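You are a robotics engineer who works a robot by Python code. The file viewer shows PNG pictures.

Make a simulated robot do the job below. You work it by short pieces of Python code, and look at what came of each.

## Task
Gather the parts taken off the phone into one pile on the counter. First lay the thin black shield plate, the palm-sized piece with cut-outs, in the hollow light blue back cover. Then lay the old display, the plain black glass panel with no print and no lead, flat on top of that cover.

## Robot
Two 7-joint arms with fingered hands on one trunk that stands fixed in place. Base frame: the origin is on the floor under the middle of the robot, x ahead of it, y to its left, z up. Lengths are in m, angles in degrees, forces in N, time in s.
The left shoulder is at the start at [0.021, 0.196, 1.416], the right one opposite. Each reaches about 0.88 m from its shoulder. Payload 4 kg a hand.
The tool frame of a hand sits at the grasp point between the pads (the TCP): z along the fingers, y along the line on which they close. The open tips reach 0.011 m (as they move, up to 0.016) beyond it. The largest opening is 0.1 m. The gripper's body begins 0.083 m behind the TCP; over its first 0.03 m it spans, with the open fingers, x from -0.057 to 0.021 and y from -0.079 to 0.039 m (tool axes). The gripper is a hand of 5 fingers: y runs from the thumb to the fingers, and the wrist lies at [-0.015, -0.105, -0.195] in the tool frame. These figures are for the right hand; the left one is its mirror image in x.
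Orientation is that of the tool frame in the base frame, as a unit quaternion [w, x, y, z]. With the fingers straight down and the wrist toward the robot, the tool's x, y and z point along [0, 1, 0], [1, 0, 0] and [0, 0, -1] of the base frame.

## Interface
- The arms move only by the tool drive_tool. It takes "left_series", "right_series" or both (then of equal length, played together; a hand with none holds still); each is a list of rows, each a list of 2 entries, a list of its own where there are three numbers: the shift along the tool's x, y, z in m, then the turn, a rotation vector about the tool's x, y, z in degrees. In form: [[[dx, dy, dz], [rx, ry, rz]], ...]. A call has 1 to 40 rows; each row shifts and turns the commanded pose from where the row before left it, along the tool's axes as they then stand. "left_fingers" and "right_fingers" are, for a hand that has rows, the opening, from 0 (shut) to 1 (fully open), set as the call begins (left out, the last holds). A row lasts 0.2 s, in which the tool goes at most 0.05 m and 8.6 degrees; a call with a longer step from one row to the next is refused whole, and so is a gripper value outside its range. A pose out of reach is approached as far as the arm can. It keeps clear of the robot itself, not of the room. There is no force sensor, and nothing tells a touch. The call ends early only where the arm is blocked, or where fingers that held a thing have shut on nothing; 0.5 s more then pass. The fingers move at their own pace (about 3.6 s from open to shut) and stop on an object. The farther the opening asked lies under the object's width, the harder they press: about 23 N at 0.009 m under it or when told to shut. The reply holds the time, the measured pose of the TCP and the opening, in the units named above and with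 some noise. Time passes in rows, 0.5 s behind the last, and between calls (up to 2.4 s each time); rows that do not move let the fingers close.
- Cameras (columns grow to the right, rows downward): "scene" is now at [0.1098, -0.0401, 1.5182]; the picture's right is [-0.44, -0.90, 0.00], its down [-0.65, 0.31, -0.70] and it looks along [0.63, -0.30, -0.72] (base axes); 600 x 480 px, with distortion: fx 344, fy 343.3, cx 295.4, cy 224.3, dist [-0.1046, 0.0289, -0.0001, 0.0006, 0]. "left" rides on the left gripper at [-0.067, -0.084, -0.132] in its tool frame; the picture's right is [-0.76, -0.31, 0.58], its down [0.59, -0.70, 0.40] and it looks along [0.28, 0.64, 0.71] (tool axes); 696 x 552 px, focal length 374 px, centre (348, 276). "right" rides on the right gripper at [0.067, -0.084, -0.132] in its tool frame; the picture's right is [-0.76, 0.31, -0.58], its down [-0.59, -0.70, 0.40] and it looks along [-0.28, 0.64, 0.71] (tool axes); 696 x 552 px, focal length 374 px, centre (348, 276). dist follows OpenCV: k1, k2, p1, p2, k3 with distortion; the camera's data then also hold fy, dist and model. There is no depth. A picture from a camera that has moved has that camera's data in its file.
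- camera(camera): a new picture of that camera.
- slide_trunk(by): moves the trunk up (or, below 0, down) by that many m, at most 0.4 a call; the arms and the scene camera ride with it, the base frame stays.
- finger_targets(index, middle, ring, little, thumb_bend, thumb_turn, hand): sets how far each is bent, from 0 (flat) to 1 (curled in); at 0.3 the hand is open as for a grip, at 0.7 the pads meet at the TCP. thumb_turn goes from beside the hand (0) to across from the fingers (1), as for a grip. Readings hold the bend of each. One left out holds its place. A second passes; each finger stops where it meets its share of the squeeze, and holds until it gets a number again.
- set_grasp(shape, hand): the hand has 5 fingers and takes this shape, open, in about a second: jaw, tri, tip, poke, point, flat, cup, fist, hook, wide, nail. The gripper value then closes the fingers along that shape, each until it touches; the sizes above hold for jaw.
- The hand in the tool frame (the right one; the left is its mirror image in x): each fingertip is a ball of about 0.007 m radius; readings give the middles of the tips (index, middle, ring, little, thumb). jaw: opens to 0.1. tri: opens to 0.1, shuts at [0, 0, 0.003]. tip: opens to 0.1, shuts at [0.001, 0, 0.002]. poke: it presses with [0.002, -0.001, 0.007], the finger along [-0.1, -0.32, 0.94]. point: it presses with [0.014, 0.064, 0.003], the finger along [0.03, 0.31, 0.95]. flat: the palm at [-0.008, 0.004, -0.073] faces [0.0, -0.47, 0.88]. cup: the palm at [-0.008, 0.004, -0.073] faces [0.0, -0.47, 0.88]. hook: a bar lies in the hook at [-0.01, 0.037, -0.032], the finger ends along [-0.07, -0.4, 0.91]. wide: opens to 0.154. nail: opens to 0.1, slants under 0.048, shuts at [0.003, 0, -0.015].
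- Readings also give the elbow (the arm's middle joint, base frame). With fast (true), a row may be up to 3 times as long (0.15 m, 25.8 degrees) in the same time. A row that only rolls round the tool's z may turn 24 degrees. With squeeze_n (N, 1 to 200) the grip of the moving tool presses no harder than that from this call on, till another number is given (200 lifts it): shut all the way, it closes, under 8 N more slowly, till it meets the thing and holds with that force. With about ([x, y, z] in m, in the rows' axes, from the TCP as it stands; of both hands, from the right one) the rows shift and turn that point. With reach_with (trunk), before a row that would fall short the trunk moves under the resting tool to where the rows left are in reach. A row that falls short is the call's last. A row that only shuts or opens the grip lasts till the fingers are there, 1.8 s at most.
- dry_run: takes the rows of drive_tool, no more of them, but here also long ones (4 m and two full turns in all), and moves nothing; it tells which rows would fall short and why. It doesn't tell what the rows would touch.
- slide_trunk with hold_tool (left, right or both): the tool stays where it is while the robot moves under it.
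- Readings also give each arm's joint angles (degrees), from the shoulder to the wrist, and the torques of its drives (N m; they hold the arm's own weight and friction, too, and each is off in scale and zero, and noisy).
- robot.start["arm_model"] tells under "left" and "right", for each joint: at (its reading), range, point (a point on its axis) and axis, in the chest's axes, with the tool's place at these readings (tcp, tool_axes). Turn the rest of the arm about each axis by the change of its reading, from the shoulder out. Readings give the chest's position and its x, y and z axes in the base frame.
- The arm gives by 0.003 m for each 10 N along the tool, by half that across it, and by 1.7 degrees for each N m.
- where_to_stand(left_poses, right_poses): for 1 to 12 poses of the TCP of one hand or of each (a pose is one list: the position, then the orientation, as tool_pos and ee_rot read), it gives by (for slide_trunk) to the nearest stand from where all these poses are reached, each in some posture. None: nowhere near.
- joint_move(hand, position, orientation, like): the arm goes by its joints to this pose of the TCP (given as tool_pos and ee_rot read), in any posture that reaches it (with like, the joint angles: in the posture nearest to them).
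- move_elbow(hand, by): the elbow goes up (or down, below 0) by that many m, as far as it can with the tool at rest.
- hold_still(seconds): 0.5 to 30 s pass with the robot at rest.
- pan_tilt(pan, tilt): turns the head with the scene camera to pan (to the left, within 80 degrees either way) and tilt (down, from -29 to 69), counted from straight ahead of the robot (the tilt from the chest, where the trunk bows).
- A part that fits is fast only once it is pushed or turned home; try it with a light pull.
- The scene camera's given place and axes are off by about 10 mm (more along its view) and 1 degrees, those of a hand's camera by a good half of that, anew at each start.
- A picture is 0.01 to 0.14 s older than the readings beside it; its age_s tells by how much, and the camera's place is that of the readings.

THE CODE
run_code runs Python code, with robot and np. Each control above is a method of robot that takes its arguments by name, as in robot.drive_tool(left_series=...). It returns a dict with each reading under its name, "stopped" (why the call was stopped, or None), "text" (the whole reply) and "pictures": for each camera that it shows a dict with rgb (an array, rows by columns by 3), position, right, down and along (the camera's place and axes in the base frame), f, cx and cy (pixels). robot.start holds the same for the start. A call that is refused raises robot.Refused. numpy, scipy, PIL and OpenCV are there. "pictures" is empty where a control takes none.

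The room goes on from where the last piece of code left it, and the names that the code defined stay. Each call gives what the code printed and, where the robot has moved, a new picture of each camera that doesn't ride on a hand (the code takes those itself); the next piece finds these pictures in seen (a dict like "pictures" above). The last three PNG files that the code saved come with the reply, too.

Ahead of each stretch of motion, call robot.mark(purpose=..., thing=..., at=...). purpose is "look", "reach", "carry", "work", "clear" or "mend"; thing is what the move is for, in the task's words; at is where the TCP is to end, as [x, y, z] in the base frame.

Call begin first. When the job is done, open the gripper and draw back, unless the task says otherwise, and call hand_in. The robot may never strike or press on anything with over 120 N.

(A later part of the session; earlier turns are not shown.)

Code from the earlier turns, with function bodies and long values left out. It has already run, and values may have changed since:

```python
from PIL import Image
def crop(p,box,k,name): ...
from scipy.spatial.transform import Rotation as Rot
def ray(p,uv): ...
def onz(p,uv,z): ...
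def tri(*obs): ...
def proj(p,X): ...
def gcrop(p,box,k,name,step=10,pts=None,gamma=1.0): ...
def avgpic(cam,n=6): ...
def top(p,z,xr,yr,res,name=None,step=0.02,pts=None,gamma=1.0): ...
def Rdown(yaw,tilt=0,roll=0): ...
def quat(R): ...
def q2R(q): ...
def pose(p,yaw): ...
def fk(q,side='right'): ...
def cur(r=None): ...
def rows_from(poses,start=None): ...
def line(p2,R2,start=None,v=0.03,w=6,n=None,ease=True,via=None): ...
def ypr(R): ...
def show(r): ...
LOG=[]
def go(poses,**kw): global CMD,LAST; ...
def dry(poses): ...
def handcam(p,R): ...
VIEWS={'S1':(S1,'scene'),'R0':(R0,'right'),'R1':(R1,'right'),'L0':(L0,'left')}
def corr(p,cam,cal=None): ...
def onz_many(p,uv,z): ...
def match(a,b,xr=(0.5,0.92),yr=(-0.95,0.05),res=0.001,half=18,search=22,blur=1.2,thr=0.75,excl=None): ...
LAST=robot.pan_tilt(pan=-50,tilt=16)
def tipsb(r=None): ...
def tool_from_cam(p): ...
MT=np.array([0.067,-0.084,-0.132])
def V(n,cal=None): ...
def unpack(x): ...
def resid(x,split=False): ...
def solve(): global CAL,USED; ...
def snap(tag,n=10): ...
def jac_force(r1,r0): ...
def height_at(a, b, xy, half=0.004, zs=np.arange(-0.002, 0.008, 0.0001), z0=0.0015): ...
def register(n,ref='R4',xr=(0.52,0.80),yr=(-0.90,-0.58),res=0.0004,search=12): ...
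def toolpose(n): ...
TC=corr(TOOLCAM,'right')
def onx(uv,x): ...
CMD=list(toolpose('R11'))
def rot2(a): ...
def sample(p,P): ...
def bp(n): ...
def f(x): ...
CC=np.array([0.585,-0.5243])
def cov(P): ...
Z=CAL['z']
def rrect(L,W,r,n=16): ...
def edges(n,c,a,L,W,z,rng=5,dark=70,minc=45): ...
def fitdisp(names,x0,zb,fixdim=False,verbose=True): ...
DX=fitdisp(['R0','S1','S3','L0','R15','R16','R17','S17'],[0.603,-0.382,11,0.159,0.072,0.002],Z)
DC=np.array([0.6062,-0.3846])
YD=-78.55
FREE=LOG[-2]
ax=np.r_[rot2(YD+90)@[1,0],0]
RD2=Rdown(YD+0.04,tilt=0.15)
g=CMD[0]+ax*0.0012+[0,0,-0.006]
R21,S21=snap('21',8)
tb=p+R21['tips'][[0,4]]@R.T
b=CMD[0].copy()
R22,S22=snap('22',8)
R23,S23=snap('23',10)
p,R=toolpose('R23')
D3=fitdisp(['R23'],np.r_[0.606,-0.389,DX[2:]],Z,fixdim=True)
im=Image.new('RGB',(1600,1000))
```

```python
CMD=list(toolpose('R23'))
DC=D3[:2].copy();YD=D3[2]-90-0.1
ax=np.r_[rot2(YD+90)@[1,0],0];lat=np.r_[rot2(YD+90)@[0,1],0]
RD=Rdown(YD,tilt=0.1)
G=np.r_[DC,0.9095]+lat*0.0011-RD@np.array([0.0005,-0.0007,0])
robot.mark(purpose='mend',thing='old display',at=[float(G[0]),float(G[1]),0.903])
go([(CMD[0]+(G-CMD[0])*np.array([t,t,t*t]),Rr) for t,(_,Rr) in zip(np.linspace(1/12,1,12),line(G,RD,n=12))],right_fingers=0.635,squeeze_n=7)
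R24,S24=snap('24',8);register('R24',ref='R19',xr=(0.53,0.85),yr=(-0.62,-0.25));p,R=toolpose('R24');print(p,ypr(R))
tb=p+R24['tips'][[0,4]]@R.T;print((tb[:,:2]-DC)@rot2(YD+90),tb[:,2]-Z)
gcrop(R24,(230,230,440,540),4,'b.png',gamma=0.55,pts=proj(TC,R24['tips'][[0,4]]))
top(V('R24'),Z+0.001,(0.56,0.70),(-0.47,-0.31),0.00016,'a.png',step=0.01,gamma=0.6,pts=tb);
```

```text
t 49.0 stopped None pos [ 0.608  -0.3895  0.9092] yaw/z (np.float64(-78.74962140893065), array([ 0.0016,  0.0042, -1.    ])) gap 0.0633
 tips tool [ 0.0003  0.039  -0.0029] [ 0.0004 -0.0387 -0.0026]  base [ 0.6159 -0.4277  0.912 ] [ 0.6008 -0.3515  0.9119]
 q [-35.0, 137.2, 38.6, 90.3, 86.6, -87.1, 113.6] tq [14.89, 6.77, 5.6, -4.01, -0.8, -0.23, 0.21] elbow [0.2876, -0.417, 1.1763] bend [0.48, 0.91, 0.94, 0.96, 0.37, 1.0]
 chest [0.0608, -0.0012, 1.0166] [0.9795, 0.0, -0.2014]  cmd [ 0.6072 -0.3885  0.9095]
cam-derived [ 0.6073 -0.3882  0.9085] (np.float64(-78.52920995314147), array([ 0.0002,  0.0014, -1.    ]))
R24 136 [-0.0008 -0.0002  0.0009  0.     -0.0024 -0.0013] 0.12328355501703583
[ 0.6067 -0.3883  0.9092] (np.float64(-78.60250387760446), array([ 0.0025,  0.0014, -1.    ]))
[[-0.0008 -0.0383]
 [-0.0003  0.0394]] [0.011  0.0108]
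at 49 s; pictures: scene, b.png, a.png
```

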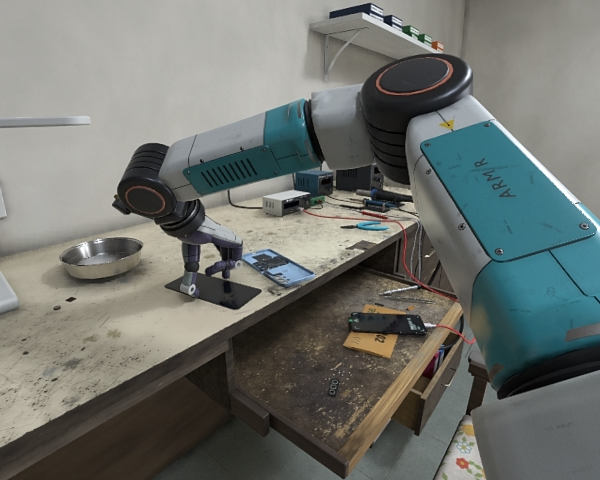

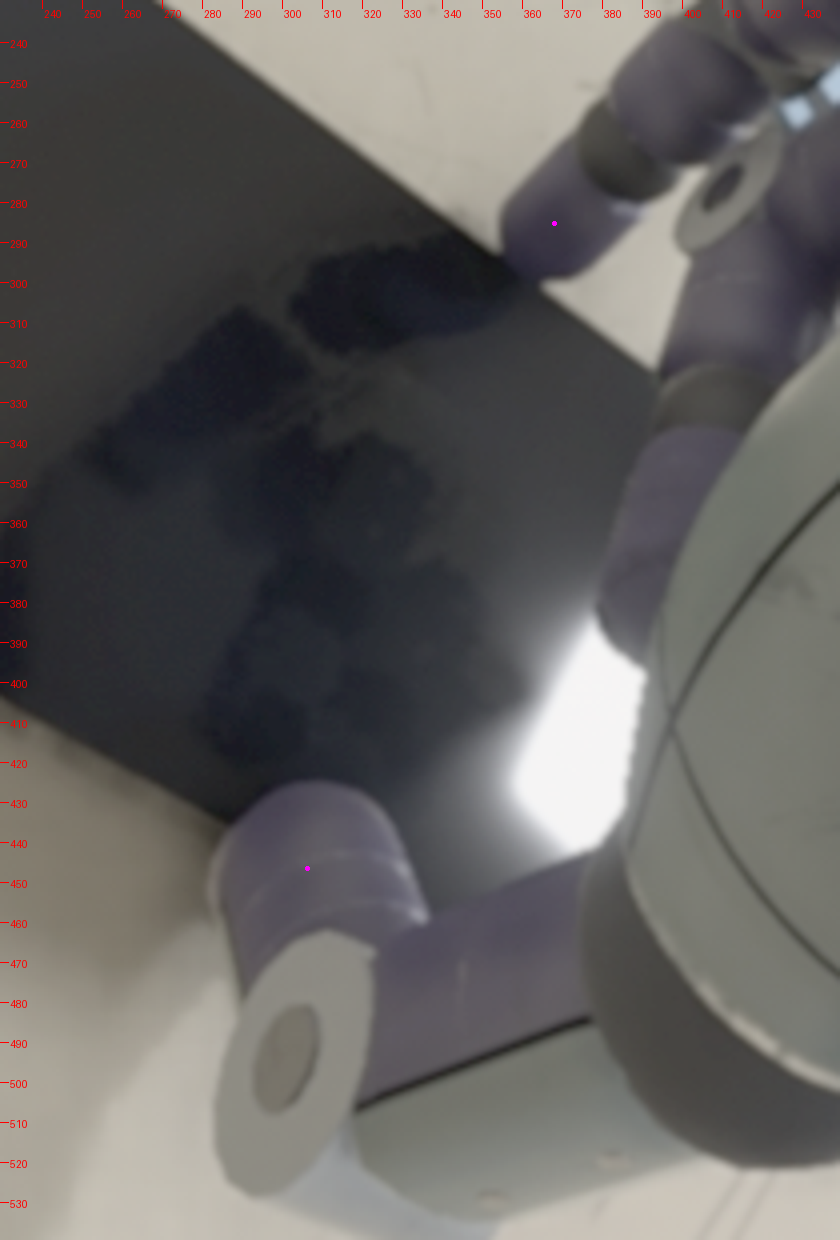

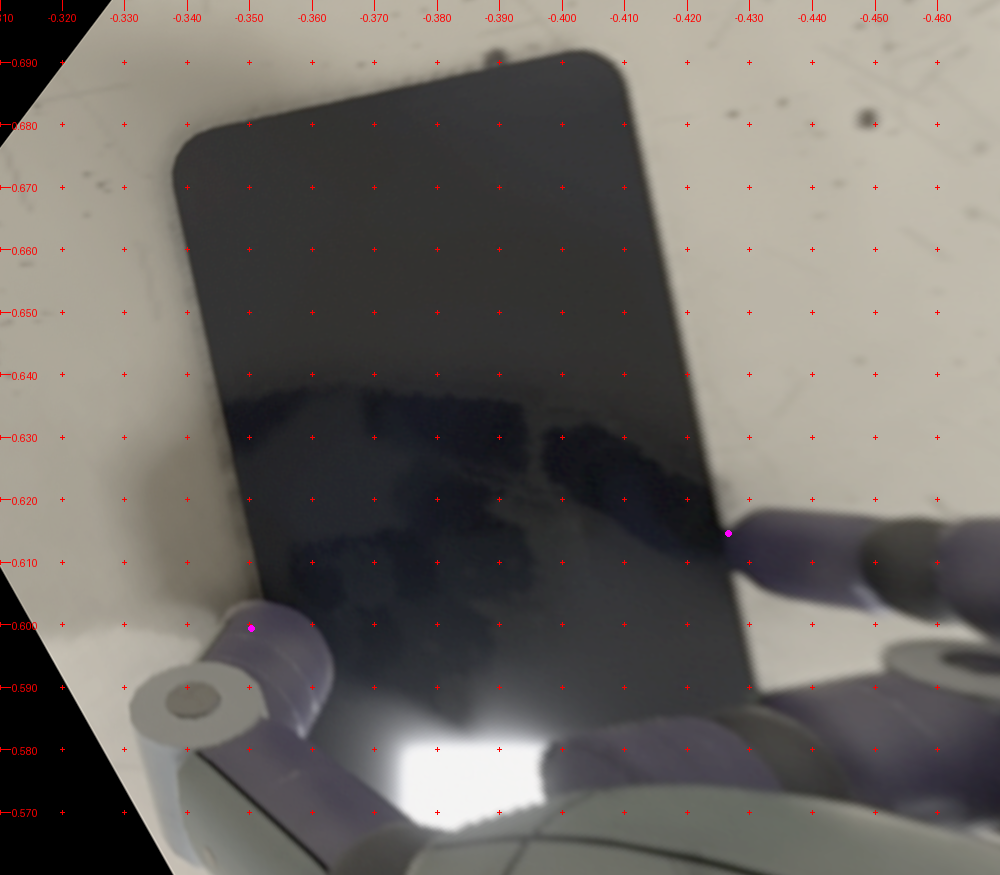

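```python
FREE=LAST
go(line(G+ax*0.0003+[0,0,-0.0052],RD,n=2));jac_force(LAST,FREE)
R25,S25=snap('25',4)
g3=CMD[0]+[0,0,-0.002]
go(line(g3,RD,n=2)+[(g3,RD)]*4,right_fingers=0,squeeze_n=7);jac_force(LAST,FREE)
R26,S26=snap('26',8)
for n in ['R25','R26']:
    register(n,ref='R19',xr=(0.53,0.85),yr=(-0.62,-0.25));p,R=toolpose(n);print(p,ypr(R))
    D4=fitdisp([n],D3,Z,fixdim=True);print(D4)
    tb=p+VIEWS[n][0]['tips'][[0,4]]@R.T;print((tb[:,:2]-D4[:2])@rot2(D4[2]),tb[:,2]-Z)
gcrop(R25,(230,230,440,540),4,'a.png',gamma=0.55,pts=proj(TC,R25['tips'][[0,4]]))
gcrop(R26,(230,230,440,540),4,'b.png',gamma=0.55,pts=proj(TC,R26['tips'][[0,4]]))
```

```text
t 49.7 stopped None pos [ 0.6077 -0.3886  0.9052] yaw/z (np.float64(-78.63538066217824), array([ 0.0036,  0.0044, -1.    ])) gap 0.0632
 tips tool [ 0.0003  0.039  -0.0029] [-0.001  -0.0388 -0.0044]  base [ 0.6157 -0.4268  0.908 ] [ 0.5991 -0.3508  0.9097]
 q [-35.3, 137.2, 38.6, 90.4, 86.5, -86.7, 113.9] tq [13.61, 5.99, 4.91, -2.95, -0.35, -0.2, 0.15] elbow [0.2892, -0.4142, 1.1748] bend [0.48, 0.91, 0.94, 0.96, 0.37, 1.0]
 chest [0.0606, -0.0011, 1.0167] [0.9796, 0.0, -0.2011]  cmd [ 0.6075 -0.3885  0.9043]
Jz [ 0.5278  0.1316  0.2554 -0.1837 -0.1    -0.0305  0.0091] dtau [-1.28 -0.78 -0.69  1.06  0.45  0.03 -0.06] F ext [ 0.8237 -0.5606  2.814 ]
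cam-derived [ 0.6078 -0.3872  0.907 ] (np.float64(-78.71181830113821), array([ 0.0041,  0.0034, -1.    ]))
t 51.4 stopped None pos [ 0.6084 -0.3888  0.9023] yaw/z (np.float64(-78.63557151459217), array([ 0.0016,  0.0042, -1.    ])) gap 0.0304
 tips tool [ 0.0029  0.0211 -0.0139] [ 0.0016 -0.0231 -0.0151]  base [ 0.6154 -0.409   0.9161] [ 0.6054 -0.3659  0.9175]
 q [-35.6, 137.3, 38.5, 90.5, 86.3, -86.5, 114.1] tq [15.35, 6.42, 5.53, -3.66, -0.82, -0.31, 0.23] elbow [0.2915, -0.4143, 1.1727] bend [0.71, 0.91, 0.94, 0.96, 0.47, 1.0]
 chest [0.0608, -0.0012, 1.0166] [0.9795, 0.0, -0.2014]  cmd [ 0.6075 -0.3885  0.9023]
Jz [ 0.528   0.1307  0.2543 -0.1835 -0.1    -0.0315  0.0091] dtau [ 0.46 -0.35 -0.07  0.35 -0.02 -0.08  0.02] F ext [ 0.4313  0.063  -0.36  ]
cam-derived [ 0.6089 -0.3871  0.9014] (np.float64(-78.62719767896391), array([ 0.0016,  0.0007, -1.    ]))
R25 132 [-0.0008 -0.0006 -0.0009 -0.0012 -0.0003  0.002 ] 0.11387956734193783
[ 0.6071 -0.388   0.9062] (np.float64(-78.59616266441269), array([ 0.0044,  0.0022, -1.    ]))
R25 {'L': (12, 0.35), 'R': (18, 0.17), 'F': (16, -0.02)}
[ 0.6079 -0.3892 12.4263  0.16    0.0736  0.0015]
[[-0.0008 -0.0377]
 [-0.0008  0.0401]] [0.0079 0.0095]
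R26 127 [-0.0015 -0.0008  0.0011  0.0013 -0.0015  0.0007] 0.10804712358812715
[ 0.6076 -0.3878  0.9024] (np.float64(-78.58973256005993), array([ 0.0031,  0.002 , -1.    ]))
R26 {'L': (14, 0.33), 'R': (17, 0.22), 'F': (16, -0.0)}
[ 0.6088 -0.3921 12.2528  0.16    0.0736  0.0015]
[[ 0.0023 -0.0167]
 [ 0.0016  0.0275]] [0.0152 0.0164]
at 52 s; pictures: scene, a.png, b.png
```

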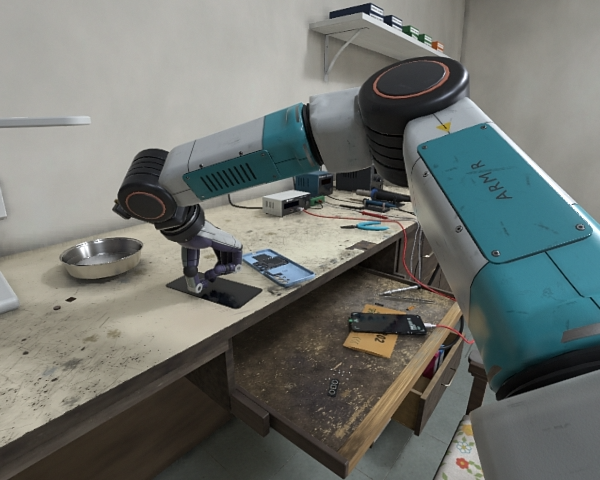

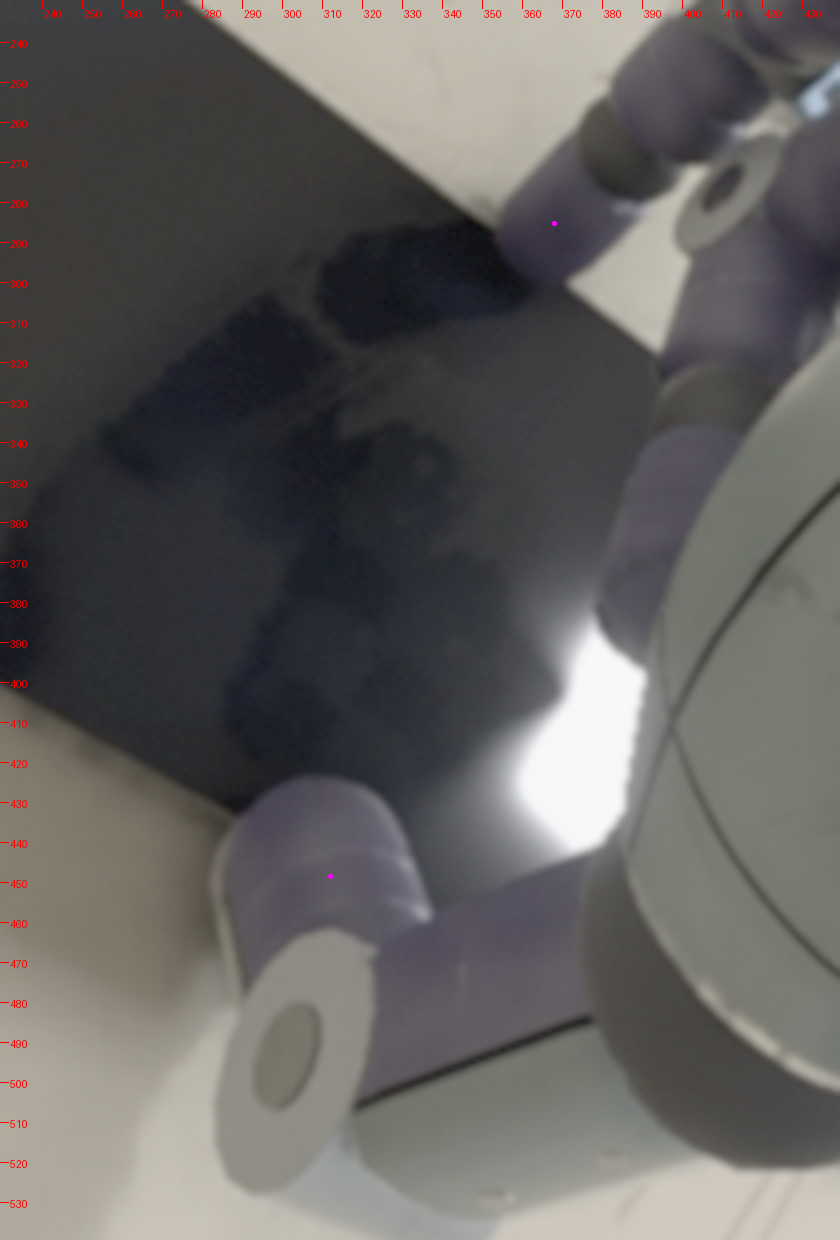

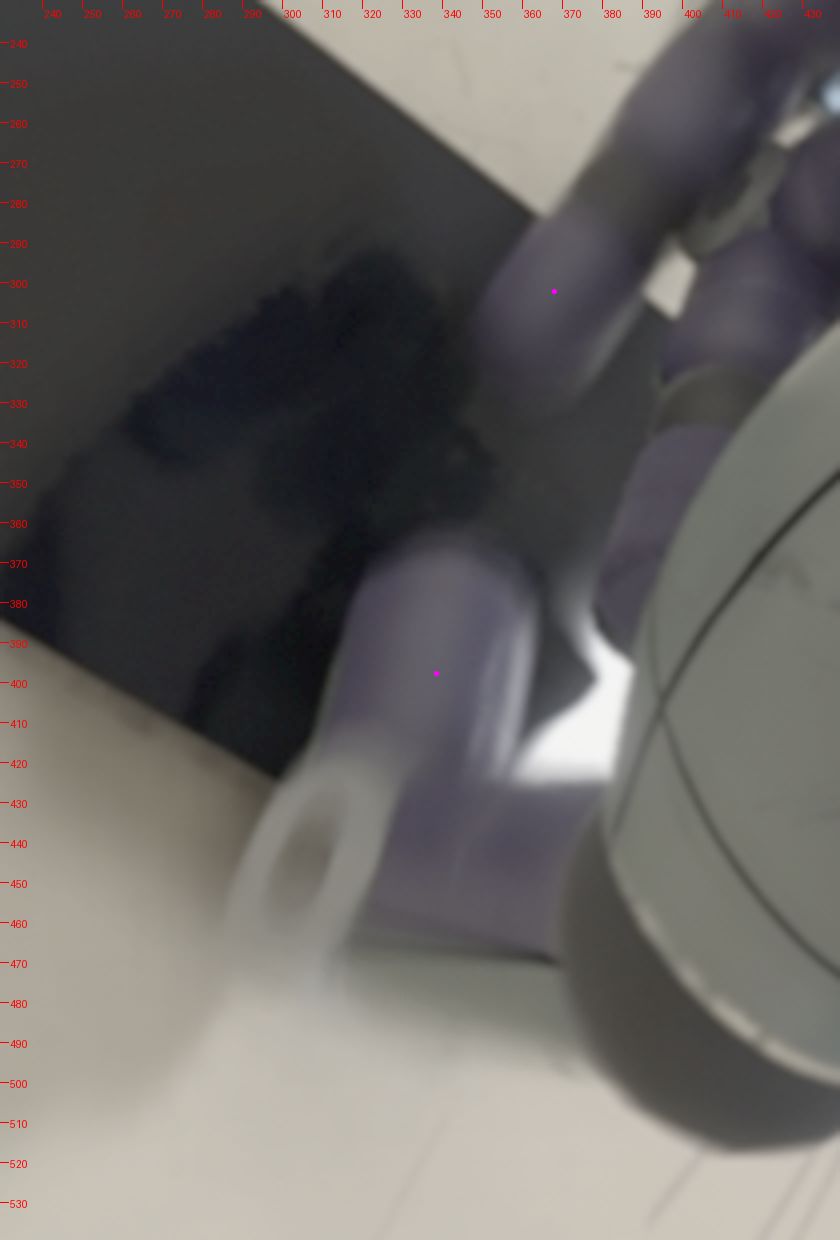

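```python
R27,S27=snap('27',8);register('R27',ref='R19',xr=(0.53,0.85),yr=(-0.62,-0.25));print(toolpose('R27')[0])
D4=fitdisp(['R27'],D4,Z,fixdim=True);print(D4)
im=Image.new('RGB',(1200,960))
for i,n in enumerate(['R0','S1','S3','R2']):
    top(V(n),Z,(0.47,0.53),(-0.60,-0.30),0.00025,'t.png',step=0.01,gamma=0.7);im.paste(Image.open('t.png'),(0,240*i))
im.save('t.png')
W=[(np.r_[0.615,-0.391,0.925],Rdown(-78)),(np.r_[0.615,-0.391,0.91],Rdown(-78)),(np.r_[0.524,-0.40,0.91],Rdown(-90)),(np.r_[0.524,-0.40,0.92],Rdown(-90)),(np.r_[0.478,-0.40,0.92],Rdown(-90)),(np.r_[0.478,-0.40,0.904],Rdown(-90)),(np.r_[0.478,-0.40,0.935],Rdown(-90)),(np.r_[0.55,-0.516,0.935],Rdown(-102)),(np.r_[0.55,-0.516,0.912],Rdown(-102))]
dry(W)
```

```text
cam-derived [ 0.6089 -0.3872  0.9014] (np.float64(-78.62765650551381), array([ 0.0015,  0.0007, -1.    ]))
R27 127 [-0.0015 -0.0008  0.0011  0.0013 -0.0016  0.0007] 0.11643416657727833
[ 0.6076 -0.3879  0.9023]
R27 {'L': (16, 0.35), 'R': (17, 0.25), 'F': (16, -0.03)}
[ 0.6088 -0.3921 12.2287  0.16    0.0736  0.0015]
every row is in reach
right fingertips at the last pose, as now bent (base frame): [[0.553, -0.524, 0.928], [0.545, -0.503, 0.945], [0.53, -0.495, 0.953], [0.521, -0.495, 0.961], [0.555, -0.505, 0.927]]
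at 52 s; pictures: scene, t.png
```

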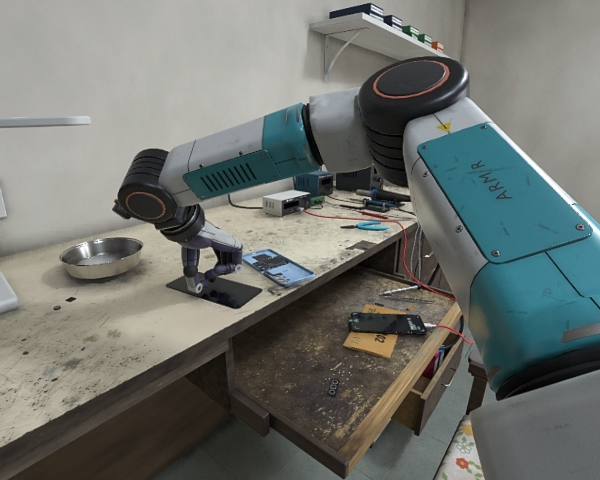

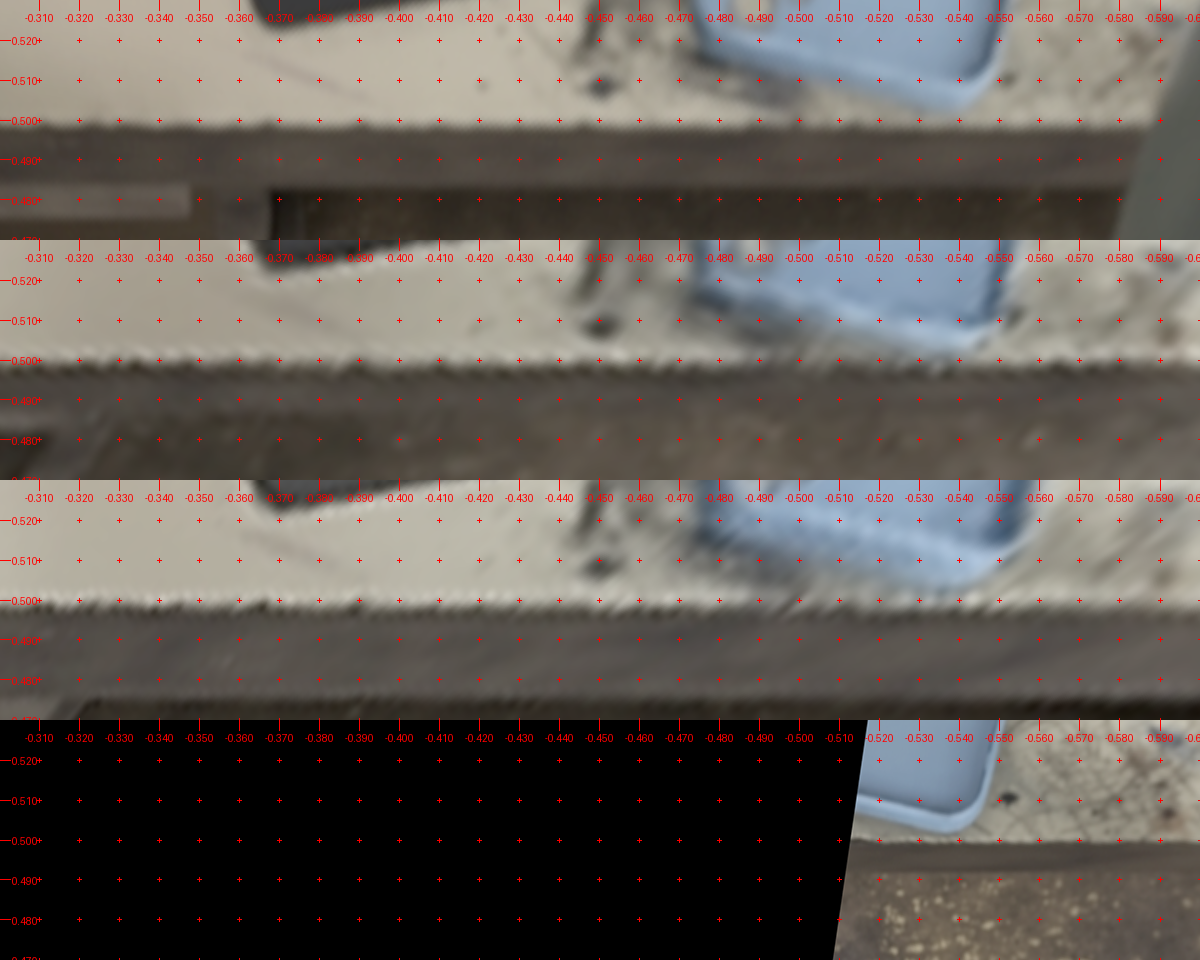

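```python
DC=D4[:2].copy();YD=D4[2]-90
ax=np.r_[rot2(YD+90)@[1,0],0]
RD=Rdown(YD+0.3)
G=np.r_[DC,0.9165]+ax*0.008
robot.mark(purpose='mend',thing='old display',at=[float(G[0]),float(G[1]),0.911])
go(line(np.r_[G[:2],0.923],RD,n=3))
LAST=robot.set_grasp(shape='tri',hand='right');show(LAST);print(LAST['right_fingertips']);TRI100=np.array(LAST['right_fingertips'])
go(line(G,RD,n=10),right_fingers=0.42);print(LAST['right_fingertips'])
R28,S28=snap('28',8);register('R28',ref='R19',xr=(0.53,0.85),yr=(-0.62,-0.25));p,R=toolpose('R28');print(p,ypr(R))
tb=p+R28['tips']@R.T;print((tb[:,:2]-DC)@rot2(YD+90),tb[:,2]-Z)
gcrop(R28,(230,230,440,540),4,'b.png',gamma=0.55,pts=proj(TC,R28['tips'][[0,1,4]]))
gcrop(S28,(155,235,275,320),10,'c.png')
```

```text
t 53.4 stopped None pos [ 0.6177 -0.3916  0.9231] yaw/z (np.float64(-77.59824498369902), array([-0.0024,  0.0038, -1.    ])) gap 0.0001
 tips tool [ 0.0052  0.0045 -0.0177] [ 0.003  -0.0076 -0.0162]  base [ 0.6238 -0.3949  0.9408] [ 0.619  -0.3836  0.9393]
 q [-34.9, 138.3, 39.3, 87.1, 87.5, -87.1, 110.1] tq [15.73, 6.44, 5.32, -3.41, -0.89, -0.23, 0.28] elbow [0.2911, -0.4096, 1.1824] bend [0.79, 0.93, 0.95, 0.98, 0.48, 1.0]
 chest [0.0608, -0.0012, 1.0166] [0.9795, 0.0, -0.2014]  cmd [ 0.6166 -0.3904  0.923 ]
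t 54.3 stopped None pos [ 0.6176 -0.3917  0.9229] yaw/z (np.float64(-77.59824498369902), array([-0.0024,  0.0038, -1.    ])) gap 0.0964
 tips tool [0.0079 0.0555 0.0002] [ 0.0016 -0.0555  0.0025]  base [ 0.6372 -0.4442  0.9225] [ 0.6072 -0.3371  0.9206]
 q [-34.9, 138.3, 39.3, 87.2, 87.5, -87.1, 110.1] tq [15.43, 6.34, 5.48, -3.77, -0.84, -0.27, 0.24] elbow [0.2911, -0.4096, 1.1824] bend [0.31, 0.36, 0.94, 0.97, 0.3, 1.0]
 chest [0.0608, -0.0012, 1.0166] [0.9795, 0.0, -0.2014]  cmd [ 0.6166 -0.3904  0.923 ]
[[0.0079, 0.0555, 0.0002], [-0.009, 0.0496, 0.004], [-0.0235, -0.0167, -0.0413], [-0.0329, -0.0161, -0.0507], [0.0016, -0.0555, 0.0025]]
t 58.0 stopped None pos [ 0.6167 -0.3905  0.9166] yaw/z (np.float64(-77.59824498369902), array([-0.0024,  0.0038, -1.    ])) gap 0.0412
 tips tool [0.0094 0.0291 0.0043] [ 0.0001 -0.0292  0.0032]  base [ 0.6321 -0.4169  0.9122] [ 0.6105 -0.3619  0.9135]
 q [-36.8, 136.7, 42.2, 87.6, 85.2, -88.6, 110.5] tq [15.14, 7.15, 5.61, -3.76, -0.88, -0.2, 0.24] elbow [0.2918, -0.4185, 1.1671] bend [0.53, 0.53, 0.94, 0.96, 0.53, 1.0]
 chest [0.0608, 0.0001, 1.0151] [0.9793, 0.0, -0.2023]  cmd [ 0.6166 -0.3904  0.9165]
[[0.0094, 0.0291, 0.0043], [-0.0099, 0.0278, 0.0039], [-0.0235, -0.0167, -0.0413], [-0.0338, -0.0161, -0.0493], [0.0001, -0.0292, 0.0032]]
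cam-derived [ 0.6174 -0.3908  0.9172] (np.float64(-77.58493046115328), array([ 0.    ,  0.0017, -1.    ]))
R28 155 [-0.0013  0.0005  0.0002  0.001  -0.0013  0.0006] 0.11450386589468482
[ 0.6163 -0.3902  0.9173] (np.float64(-77.5500775790006), array([ 0.0013,  0.0027, -1.    ]))
[[ 0.0172 -0.0288]
 [-0.0021 -0.0276]
 [-0.0159  0.0168]
 [-0.0262  0.0161]
 [ 0.0077  0.0295]] [0.0119 0.0122 0.0575 0.0655 0.0131]
at 58 s; pictures: scene, b.png, c.png
```

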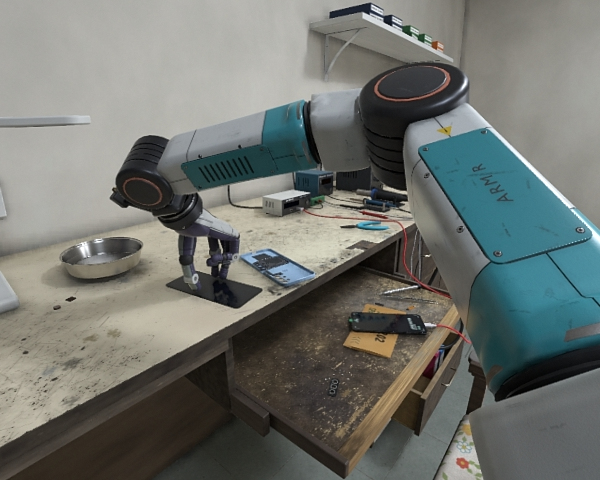

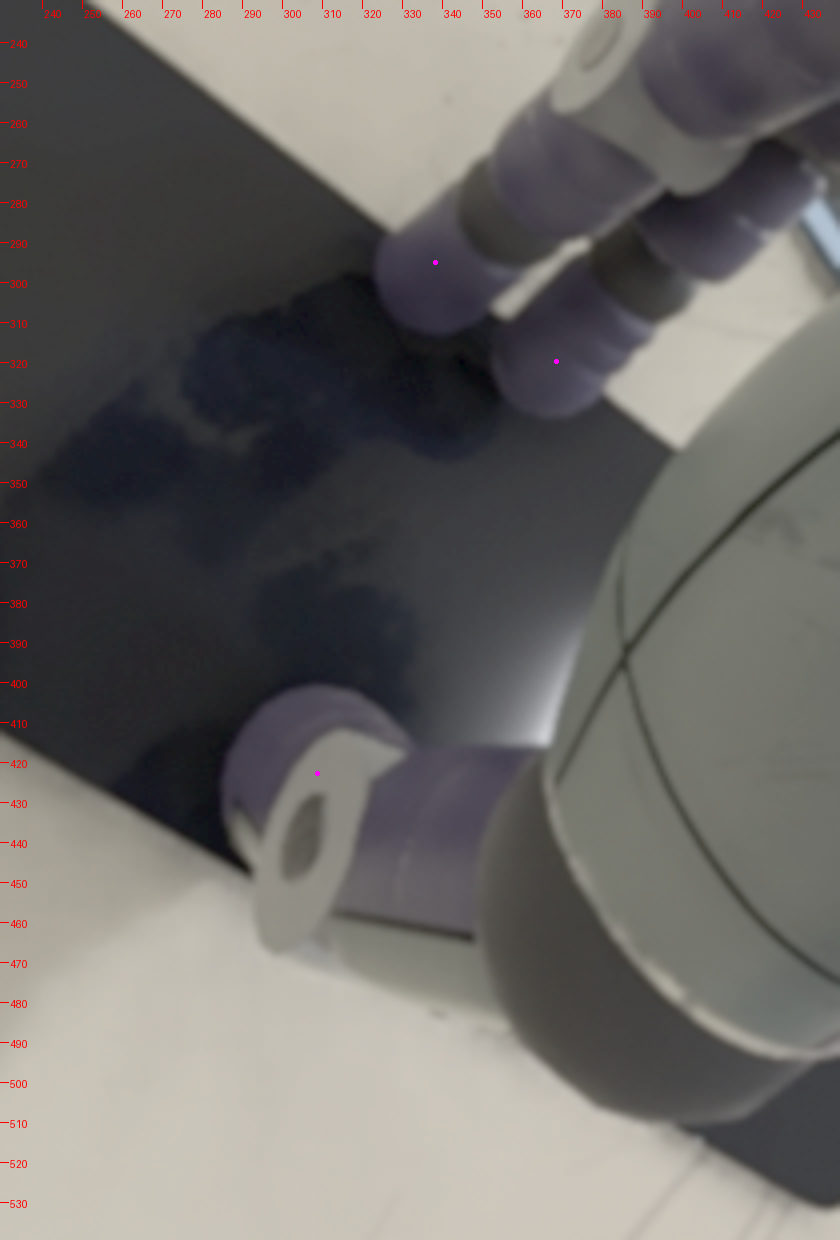

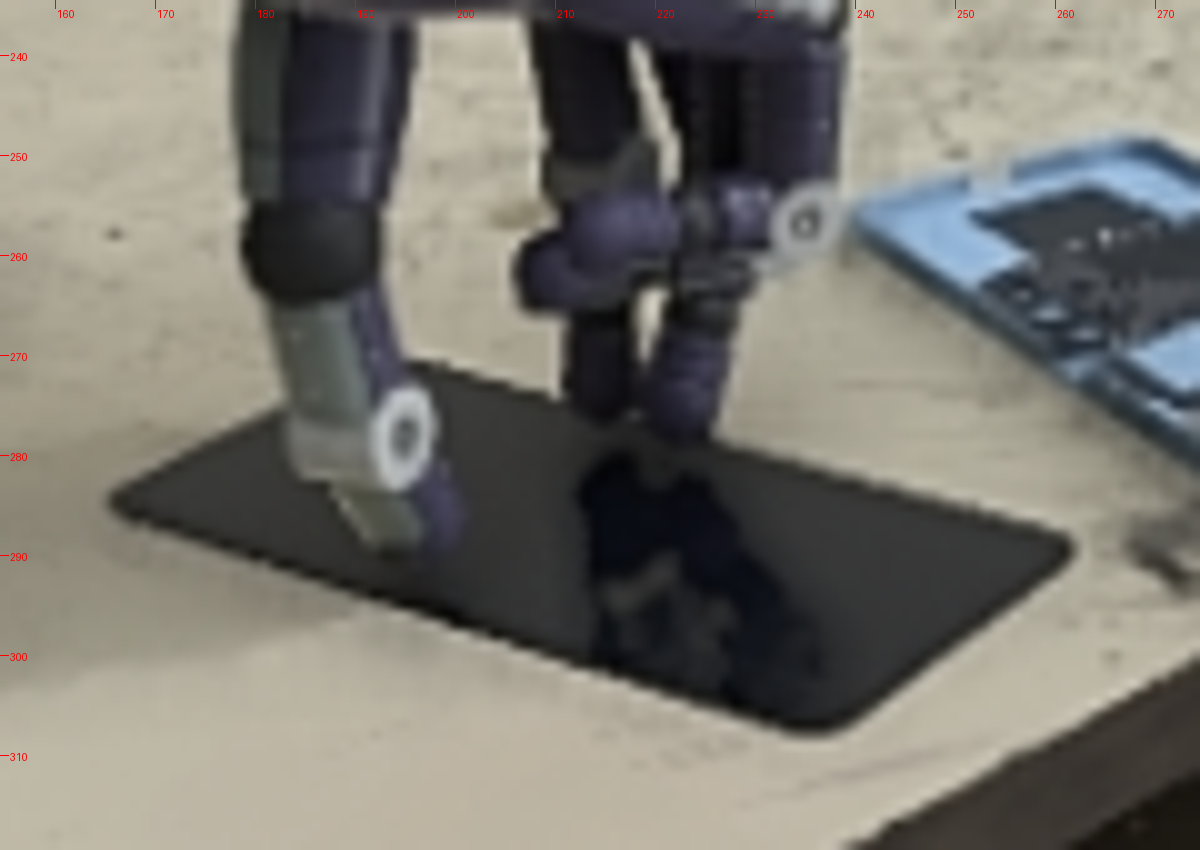

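```python
FREE=LAST
END=np.array([0.519+0.008,-0.395,G[2]-0.0062]);RE=Rdown(-90+0.3)
robot.mark(purpose='work',thing='old display',at=[float(v) for v in END])
go(line(G+[0,0,-0.0062],RD,n=2));jac_force(LAST,FREE)
DRAG=line(END,RE,n=12)
go(DRAG[:5]);jac_force(LAST,FREE)
R29,S29=snap('29',8);register('R29',ref='R19',xr=(0.53,0.85),yr=(-0.62,-0.25));p,R=toolpose('R29');print(p,ypr(R))
Image.fromarray(R29['rgb']).save('r.png')
tb=p+R29['tips']@R.T
top(V('R29'),Z+0.001,(0.47,0.71),(-0.52,-0.31),0.00025,'a.png',step=0.02,gamma=0.6,pts=tb[[0,1,4]]);
```

```text
t 58.5 stopped None pos [ 0.6179 -0.3915  0.9133] yaw/z (np.float64(-77.71127532459697), array([ 0.0033,  0.0064, -1.    ])) gap 0.0411
 tips tool [0.0094 0.0291 0.0043] [ 0.001  -0.0292  0.0029]  base [ 0.6333 -0.4179  0.9089] [ 0.6127 -0.3627  0.9106]
 q [-37.0, 136.5, 42.1, 87.9, 85.0, -88.3, 110.9] tq [12.18, 5.4, 4.23, -2.8, -0.46, -0.18, 0.18] elbow [0.2937, -0.4174, 1.1683] bend [0.53, 0.53, 0.94, 0.96, 0.53, 1.0]
 chest [0.0603, 0.0003, 1.0153] [0.9794, 0.0, -0.2017]  cmd [ 0.6166 -0.3904  0.9103]
Jz [ 0.5365  0.1292  0.2627 -0.1762 -0.1017 -0.0254  0.0091] dtau [-2.96 -1.75 -1.38  0.96  0.42  0.02 -0.06] F ext [0.1658 0.7755 5.3471]
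t 60.0 stopped None pos [ 0.5817 -0.392   0.9141] yaw/z (np.float64(-82.43327370914928), array([ 0.0043, -0.0037, -1.    ])) gap 0.0408
 tips tool [0.0094 0.0291 0.0043] [-0.0023 -0.0297  0.0032]  base [ 0.5949 -0.4196  0.91  ] [ 0.5755 -0.3629  0.9108]
 q [-33.3, 133.8, 40.4, 95.1, 85.3, -92.2, 118.0] tq [11.67, 6.69, 4.12, -2.49, -0.03, -0.34, 0.2] elbow [0.2742, -0.4293, 1.1719] bend [0.53, 0.53, 0.94, 0.96, 0.53, 1.0]
 chest [0.0605, 0.0003, 1.0152] [0.9794, 0.0, -0.202]  cmd [ 0.5815 -0.3922  0.9103]
Jz [ 0.5019  0.1388  0.2663 -0.165  -0.1003 -0.0385  0.0093] dtau [-3.47 -0.46 -1.49  1.27  0.85 -0.14 -0.04] F ext [ 2.0028 -0.433   5.4322]
cam-derived [ 0.5826 -0.391   0.9145] (np.float64(-82.24884144813277), array([ 0.0053, -0.0057, -1.    ]))
R29 88 [-0.0015  0.0001 -0.0003 -0.0001 -0.0008  0.0008] 0.10703422536662115
[ 0.5813 -0.391   0.9142] (np.float64(-82.20205853067684), array([ 0.0062, -0.0059, -1.    ]))
at 60 s; pictures: scene, r.png, a.png
```

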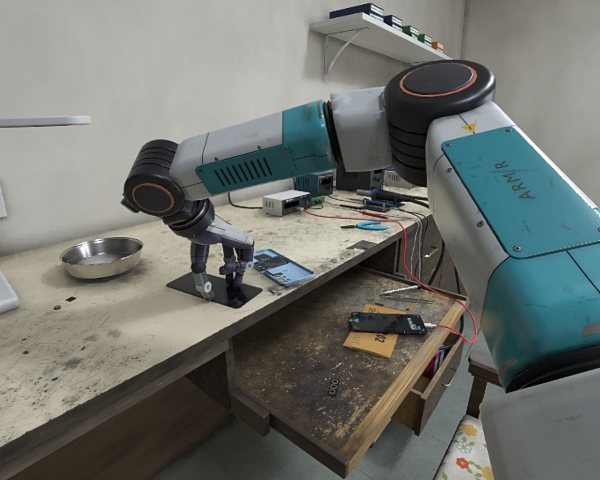

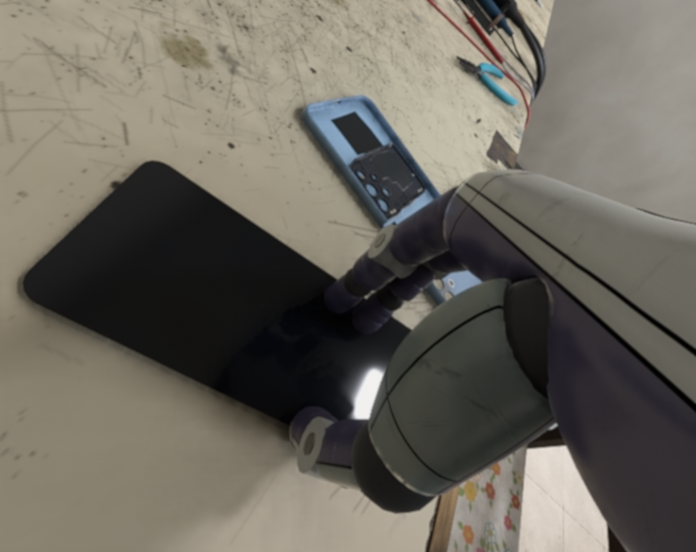

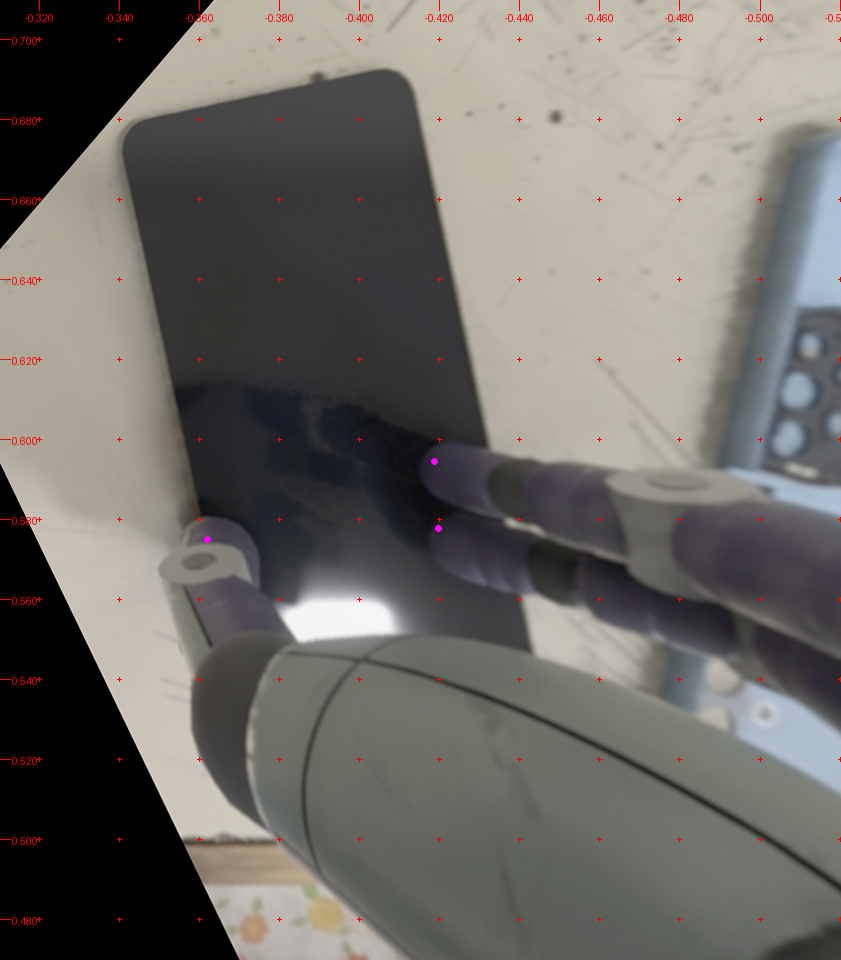

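```python
print('lamp tip',tri((V('S1'),(268,123)),(V('S3'),(90,120))))
print('lamp root',onz(V('S1'),(172,115),tri((V('S1'),(268,123)),(V('S3'),(90,120)))[0][2]))
print('bowl rim centre',tri((V('S1'),(265.5,172)),(V('S3'),(101.5,250))))
zb=tri((V('S1'),(265.5,172)),(V('S3'),(101.5,250)))[0][2];print(onz(V('S1'),(275,191),zb),onz(V('S1'),(293,171),zb))
D5=fitdisp(['R29'],D4,Z,fixdim=True);print(D5)
DC=D5[:2].copy();ax=np.r_[rot2(D5[2])@[1,0],0]
RA=Rdown(D5[2]-90+10.4,tilt=0.5);RB=Rdown(-90+10.4,tilt=0.5);CT=np.array([-0.010,0,0])
A=np.r_[DC,0.918]+ax*0.086-RA@CT
B=np.r_[0.519+0.080,-0.392,0.909]-RB@CT
print(A,B,'wrist',A+RA@[-0.015,-0.105,-0.195],'cam',A+RA@MT)
dry([(A,RA),(A-[0,0,0.009],RA),(B,RB)])
```

```text
lamp tip (array([ 0.6747, -0.2576,  1.1805]), [np.float64(4.730391669930127e-05), np.float64(4.730391669942433e-05)])
lamp root [ 0.7954 -0.0926  1.1805]
bowl rim centre (array([ 0.8189, -0.2949,  0.9456]), [np.float64(0.0013819842953062024), np.float64(0.00138198429530601)])
[ 0.7343 -0.2882  0.9456] [ 0.7898 -0.366   0.9456]
R29 {'L': (18, 0.3), 'R': (26, 0.22), 'F': (16, -0.01)}
[ 0.6085 -0.392  12.1997  0.16    0.0737  0.0015]
[ 0.7018 -0.37    0.918 ] [ 0.6088 -0.3902  0.909 ] wrist [ 0.6482 -0.2804  1.1139] cam [ 0.7318 -0.2678  1.0507]
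every row is in reach
right fingertips at the last pose, as now bent (base frame): [[0.623, -0.417, 0.904], [0.606, -0.42, 0.904], [0.584, -0.379, 0.95], [0.574, -0.381, 0.958], [0.602, -0.362, 0.906]]
at 60 s; pictures: scene
```

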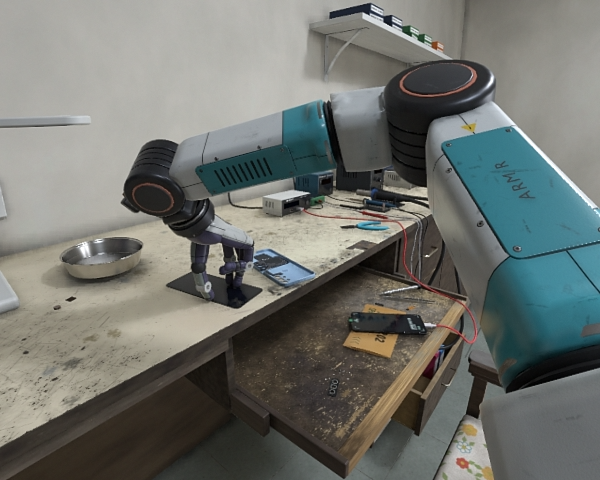

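```python
TT=np.array([0.0002,-0.0233,0.0035]);TM=np.array([-0.0095,0.0222,0.0039]);MID=(TT+TM)/2
def pushR(a):
    lat=np.r_[rot2(a)@[0,1],0]
    return Rot.from_rotvec(-lat*np.radians(18)).as_matrix()@Rdown(a-90+12,tilt=0.5)
RA=pushR(D5[2]);A=np.r_[DC,Z+0.0135]+ax*0.089-RA@MID
print(A,'wrist',A+RA@[-0.015,-0.105,-0.195],'cam',A+RA@MT)
m0=CMD[0]+CMD[1]@MID+[0,0,0.009];m1=A+RA@MID
seg=line(m1,RA,start=[m0,CMD[1]],n=8,via=(m0+m1)/2+[0,0,0.012])
P=[(CMD[0]+[0,0,0.009],CMD[1])]+[(q-Rr@MID,Rr) for q,Rr in seg]
t=robot.dry_run(right_series=rows_from(P))['text'];print(t)
if t.startswith('every') and (A+RA@[-0.015,-0.105,-0.195])[0]<0.6:
    robot.mark(purpose='mend',thing='old display',at=[float(v) for v in A])
    go(P[:1]);go(P[1:],right_fingers=0.30)
    R30,S30=snap('30',8);register('R30',ref='R19',xr=(0.53,0.9),yr=(-0.7,-0.25));p,R=toolpose('R30');print(p,ypr(R))
    tb=p+R30['tips']@R.T;print((tb[:,:2]-DC)@rot2(D5[2]),tb[:,2]-Z)
    Image.fromarray(R30['rgb']).save('r.png')
    gcrop(S30,(135,215,275,320),9,'c.png')
```

```text
[ 0.6986 -0.3721  0.9196] wrist [ 0.5851 -0.2965  1.0947] cam [ 0.6834 -0.2783  1.0607]
every row is in reach
right fingertips at the last pose, as now bent (base frame): [[0.719, -0.395, 0.92], [0.705, -0.402, 0.914], [0.66, -0.37, 0.95], [0.65, -0.375, 0.955], [0.686, -0.346, 0.914]]
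t 60.6 stopped None pos [ 0.5815 -0.3918  0.9199] yaw/z (np.float64(-82.43281195530761), array([ 0.0001, -0.002 , -1.    ])) gap 0.0409
 tips tool [0.0094 0.0291 0.0043] [-0.0003 -0.0289  0.0029]  base [ 0.5947 -0.4194  0.9157] [ 0.5774 -0.3632  0.9169]
 q [-32.7, 133.9, 40.6, 94.6, 86.0, -92.8, 117.3] tq [14.4, 6.73, 5.86, -3.57, -0.7, -0.39, 0.19] elbow [0.2747, -0.4278, 1.1744] bend [0.53, 0.52, 0.94, 0.96, 0.54, 1.0]
 chest [0.0607, 0.0002, 1.0151] [0.9793, 0.0, -0.2023]  cmd [ 0.5815 -0.3922  0.9193]
t 62.6 stopped None pos [ 0.6986 -0.3728  0.919 ] yaw/z (np.float64(-66.25770595119194), array([ 0.2914,  0.0746, -0.9537])) gap 0.0305
 tips tool [0.0095 0.0214 0.0041] [ 0.0012 -0.0223  0.0033]  base [ 0.7166 -0.3883  0.919 ] [ 0.6916 -0.3517  0.9151]
 q [-40.7, 135.6, 45.0, 86.3, 73.3, -69.5, 113.5] tq [16.4, 5.92, 6.13, -3.09, -0.97, 0.03, 0.28] elbow [0.3024, -0.4183, 1.1532] bend [0.58, 0.58, 0.94, 0.96, 0.58, 1.0]
 chest [0.0606, -0.0003, 1.0161] [0.9796, 0.0, -0.201]  cmd [ 0.6986 -0.3721  0.9196]
cam-derived [ 0.6993 -0.3717  0.9201] (np.float64(-66.23516312966368), array([ 0.2913,  0.074 , -0.9538]))
R30 66 [-0.0009 -0.0007 -0.0002  0.0004 -0.0006 -0.0001] 0.11166951544630274
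[ 0.6985 -0.3724  0.9199] (np.float64(-66.24329444349752), array([ 0.2919,  0.0743, -0.9536]))
[[ 0.1065 -0.0188]
 [ 0.0897 -0.0233]
 [ 0.0542  0.0114]
 [ 0.0426  0.0084]
 [ 0.0898  0.0223]] [0.0189 0.0136 0.0499 0.055  0.0149]
at 63 s; pictures: scene, r.png, c.png
```

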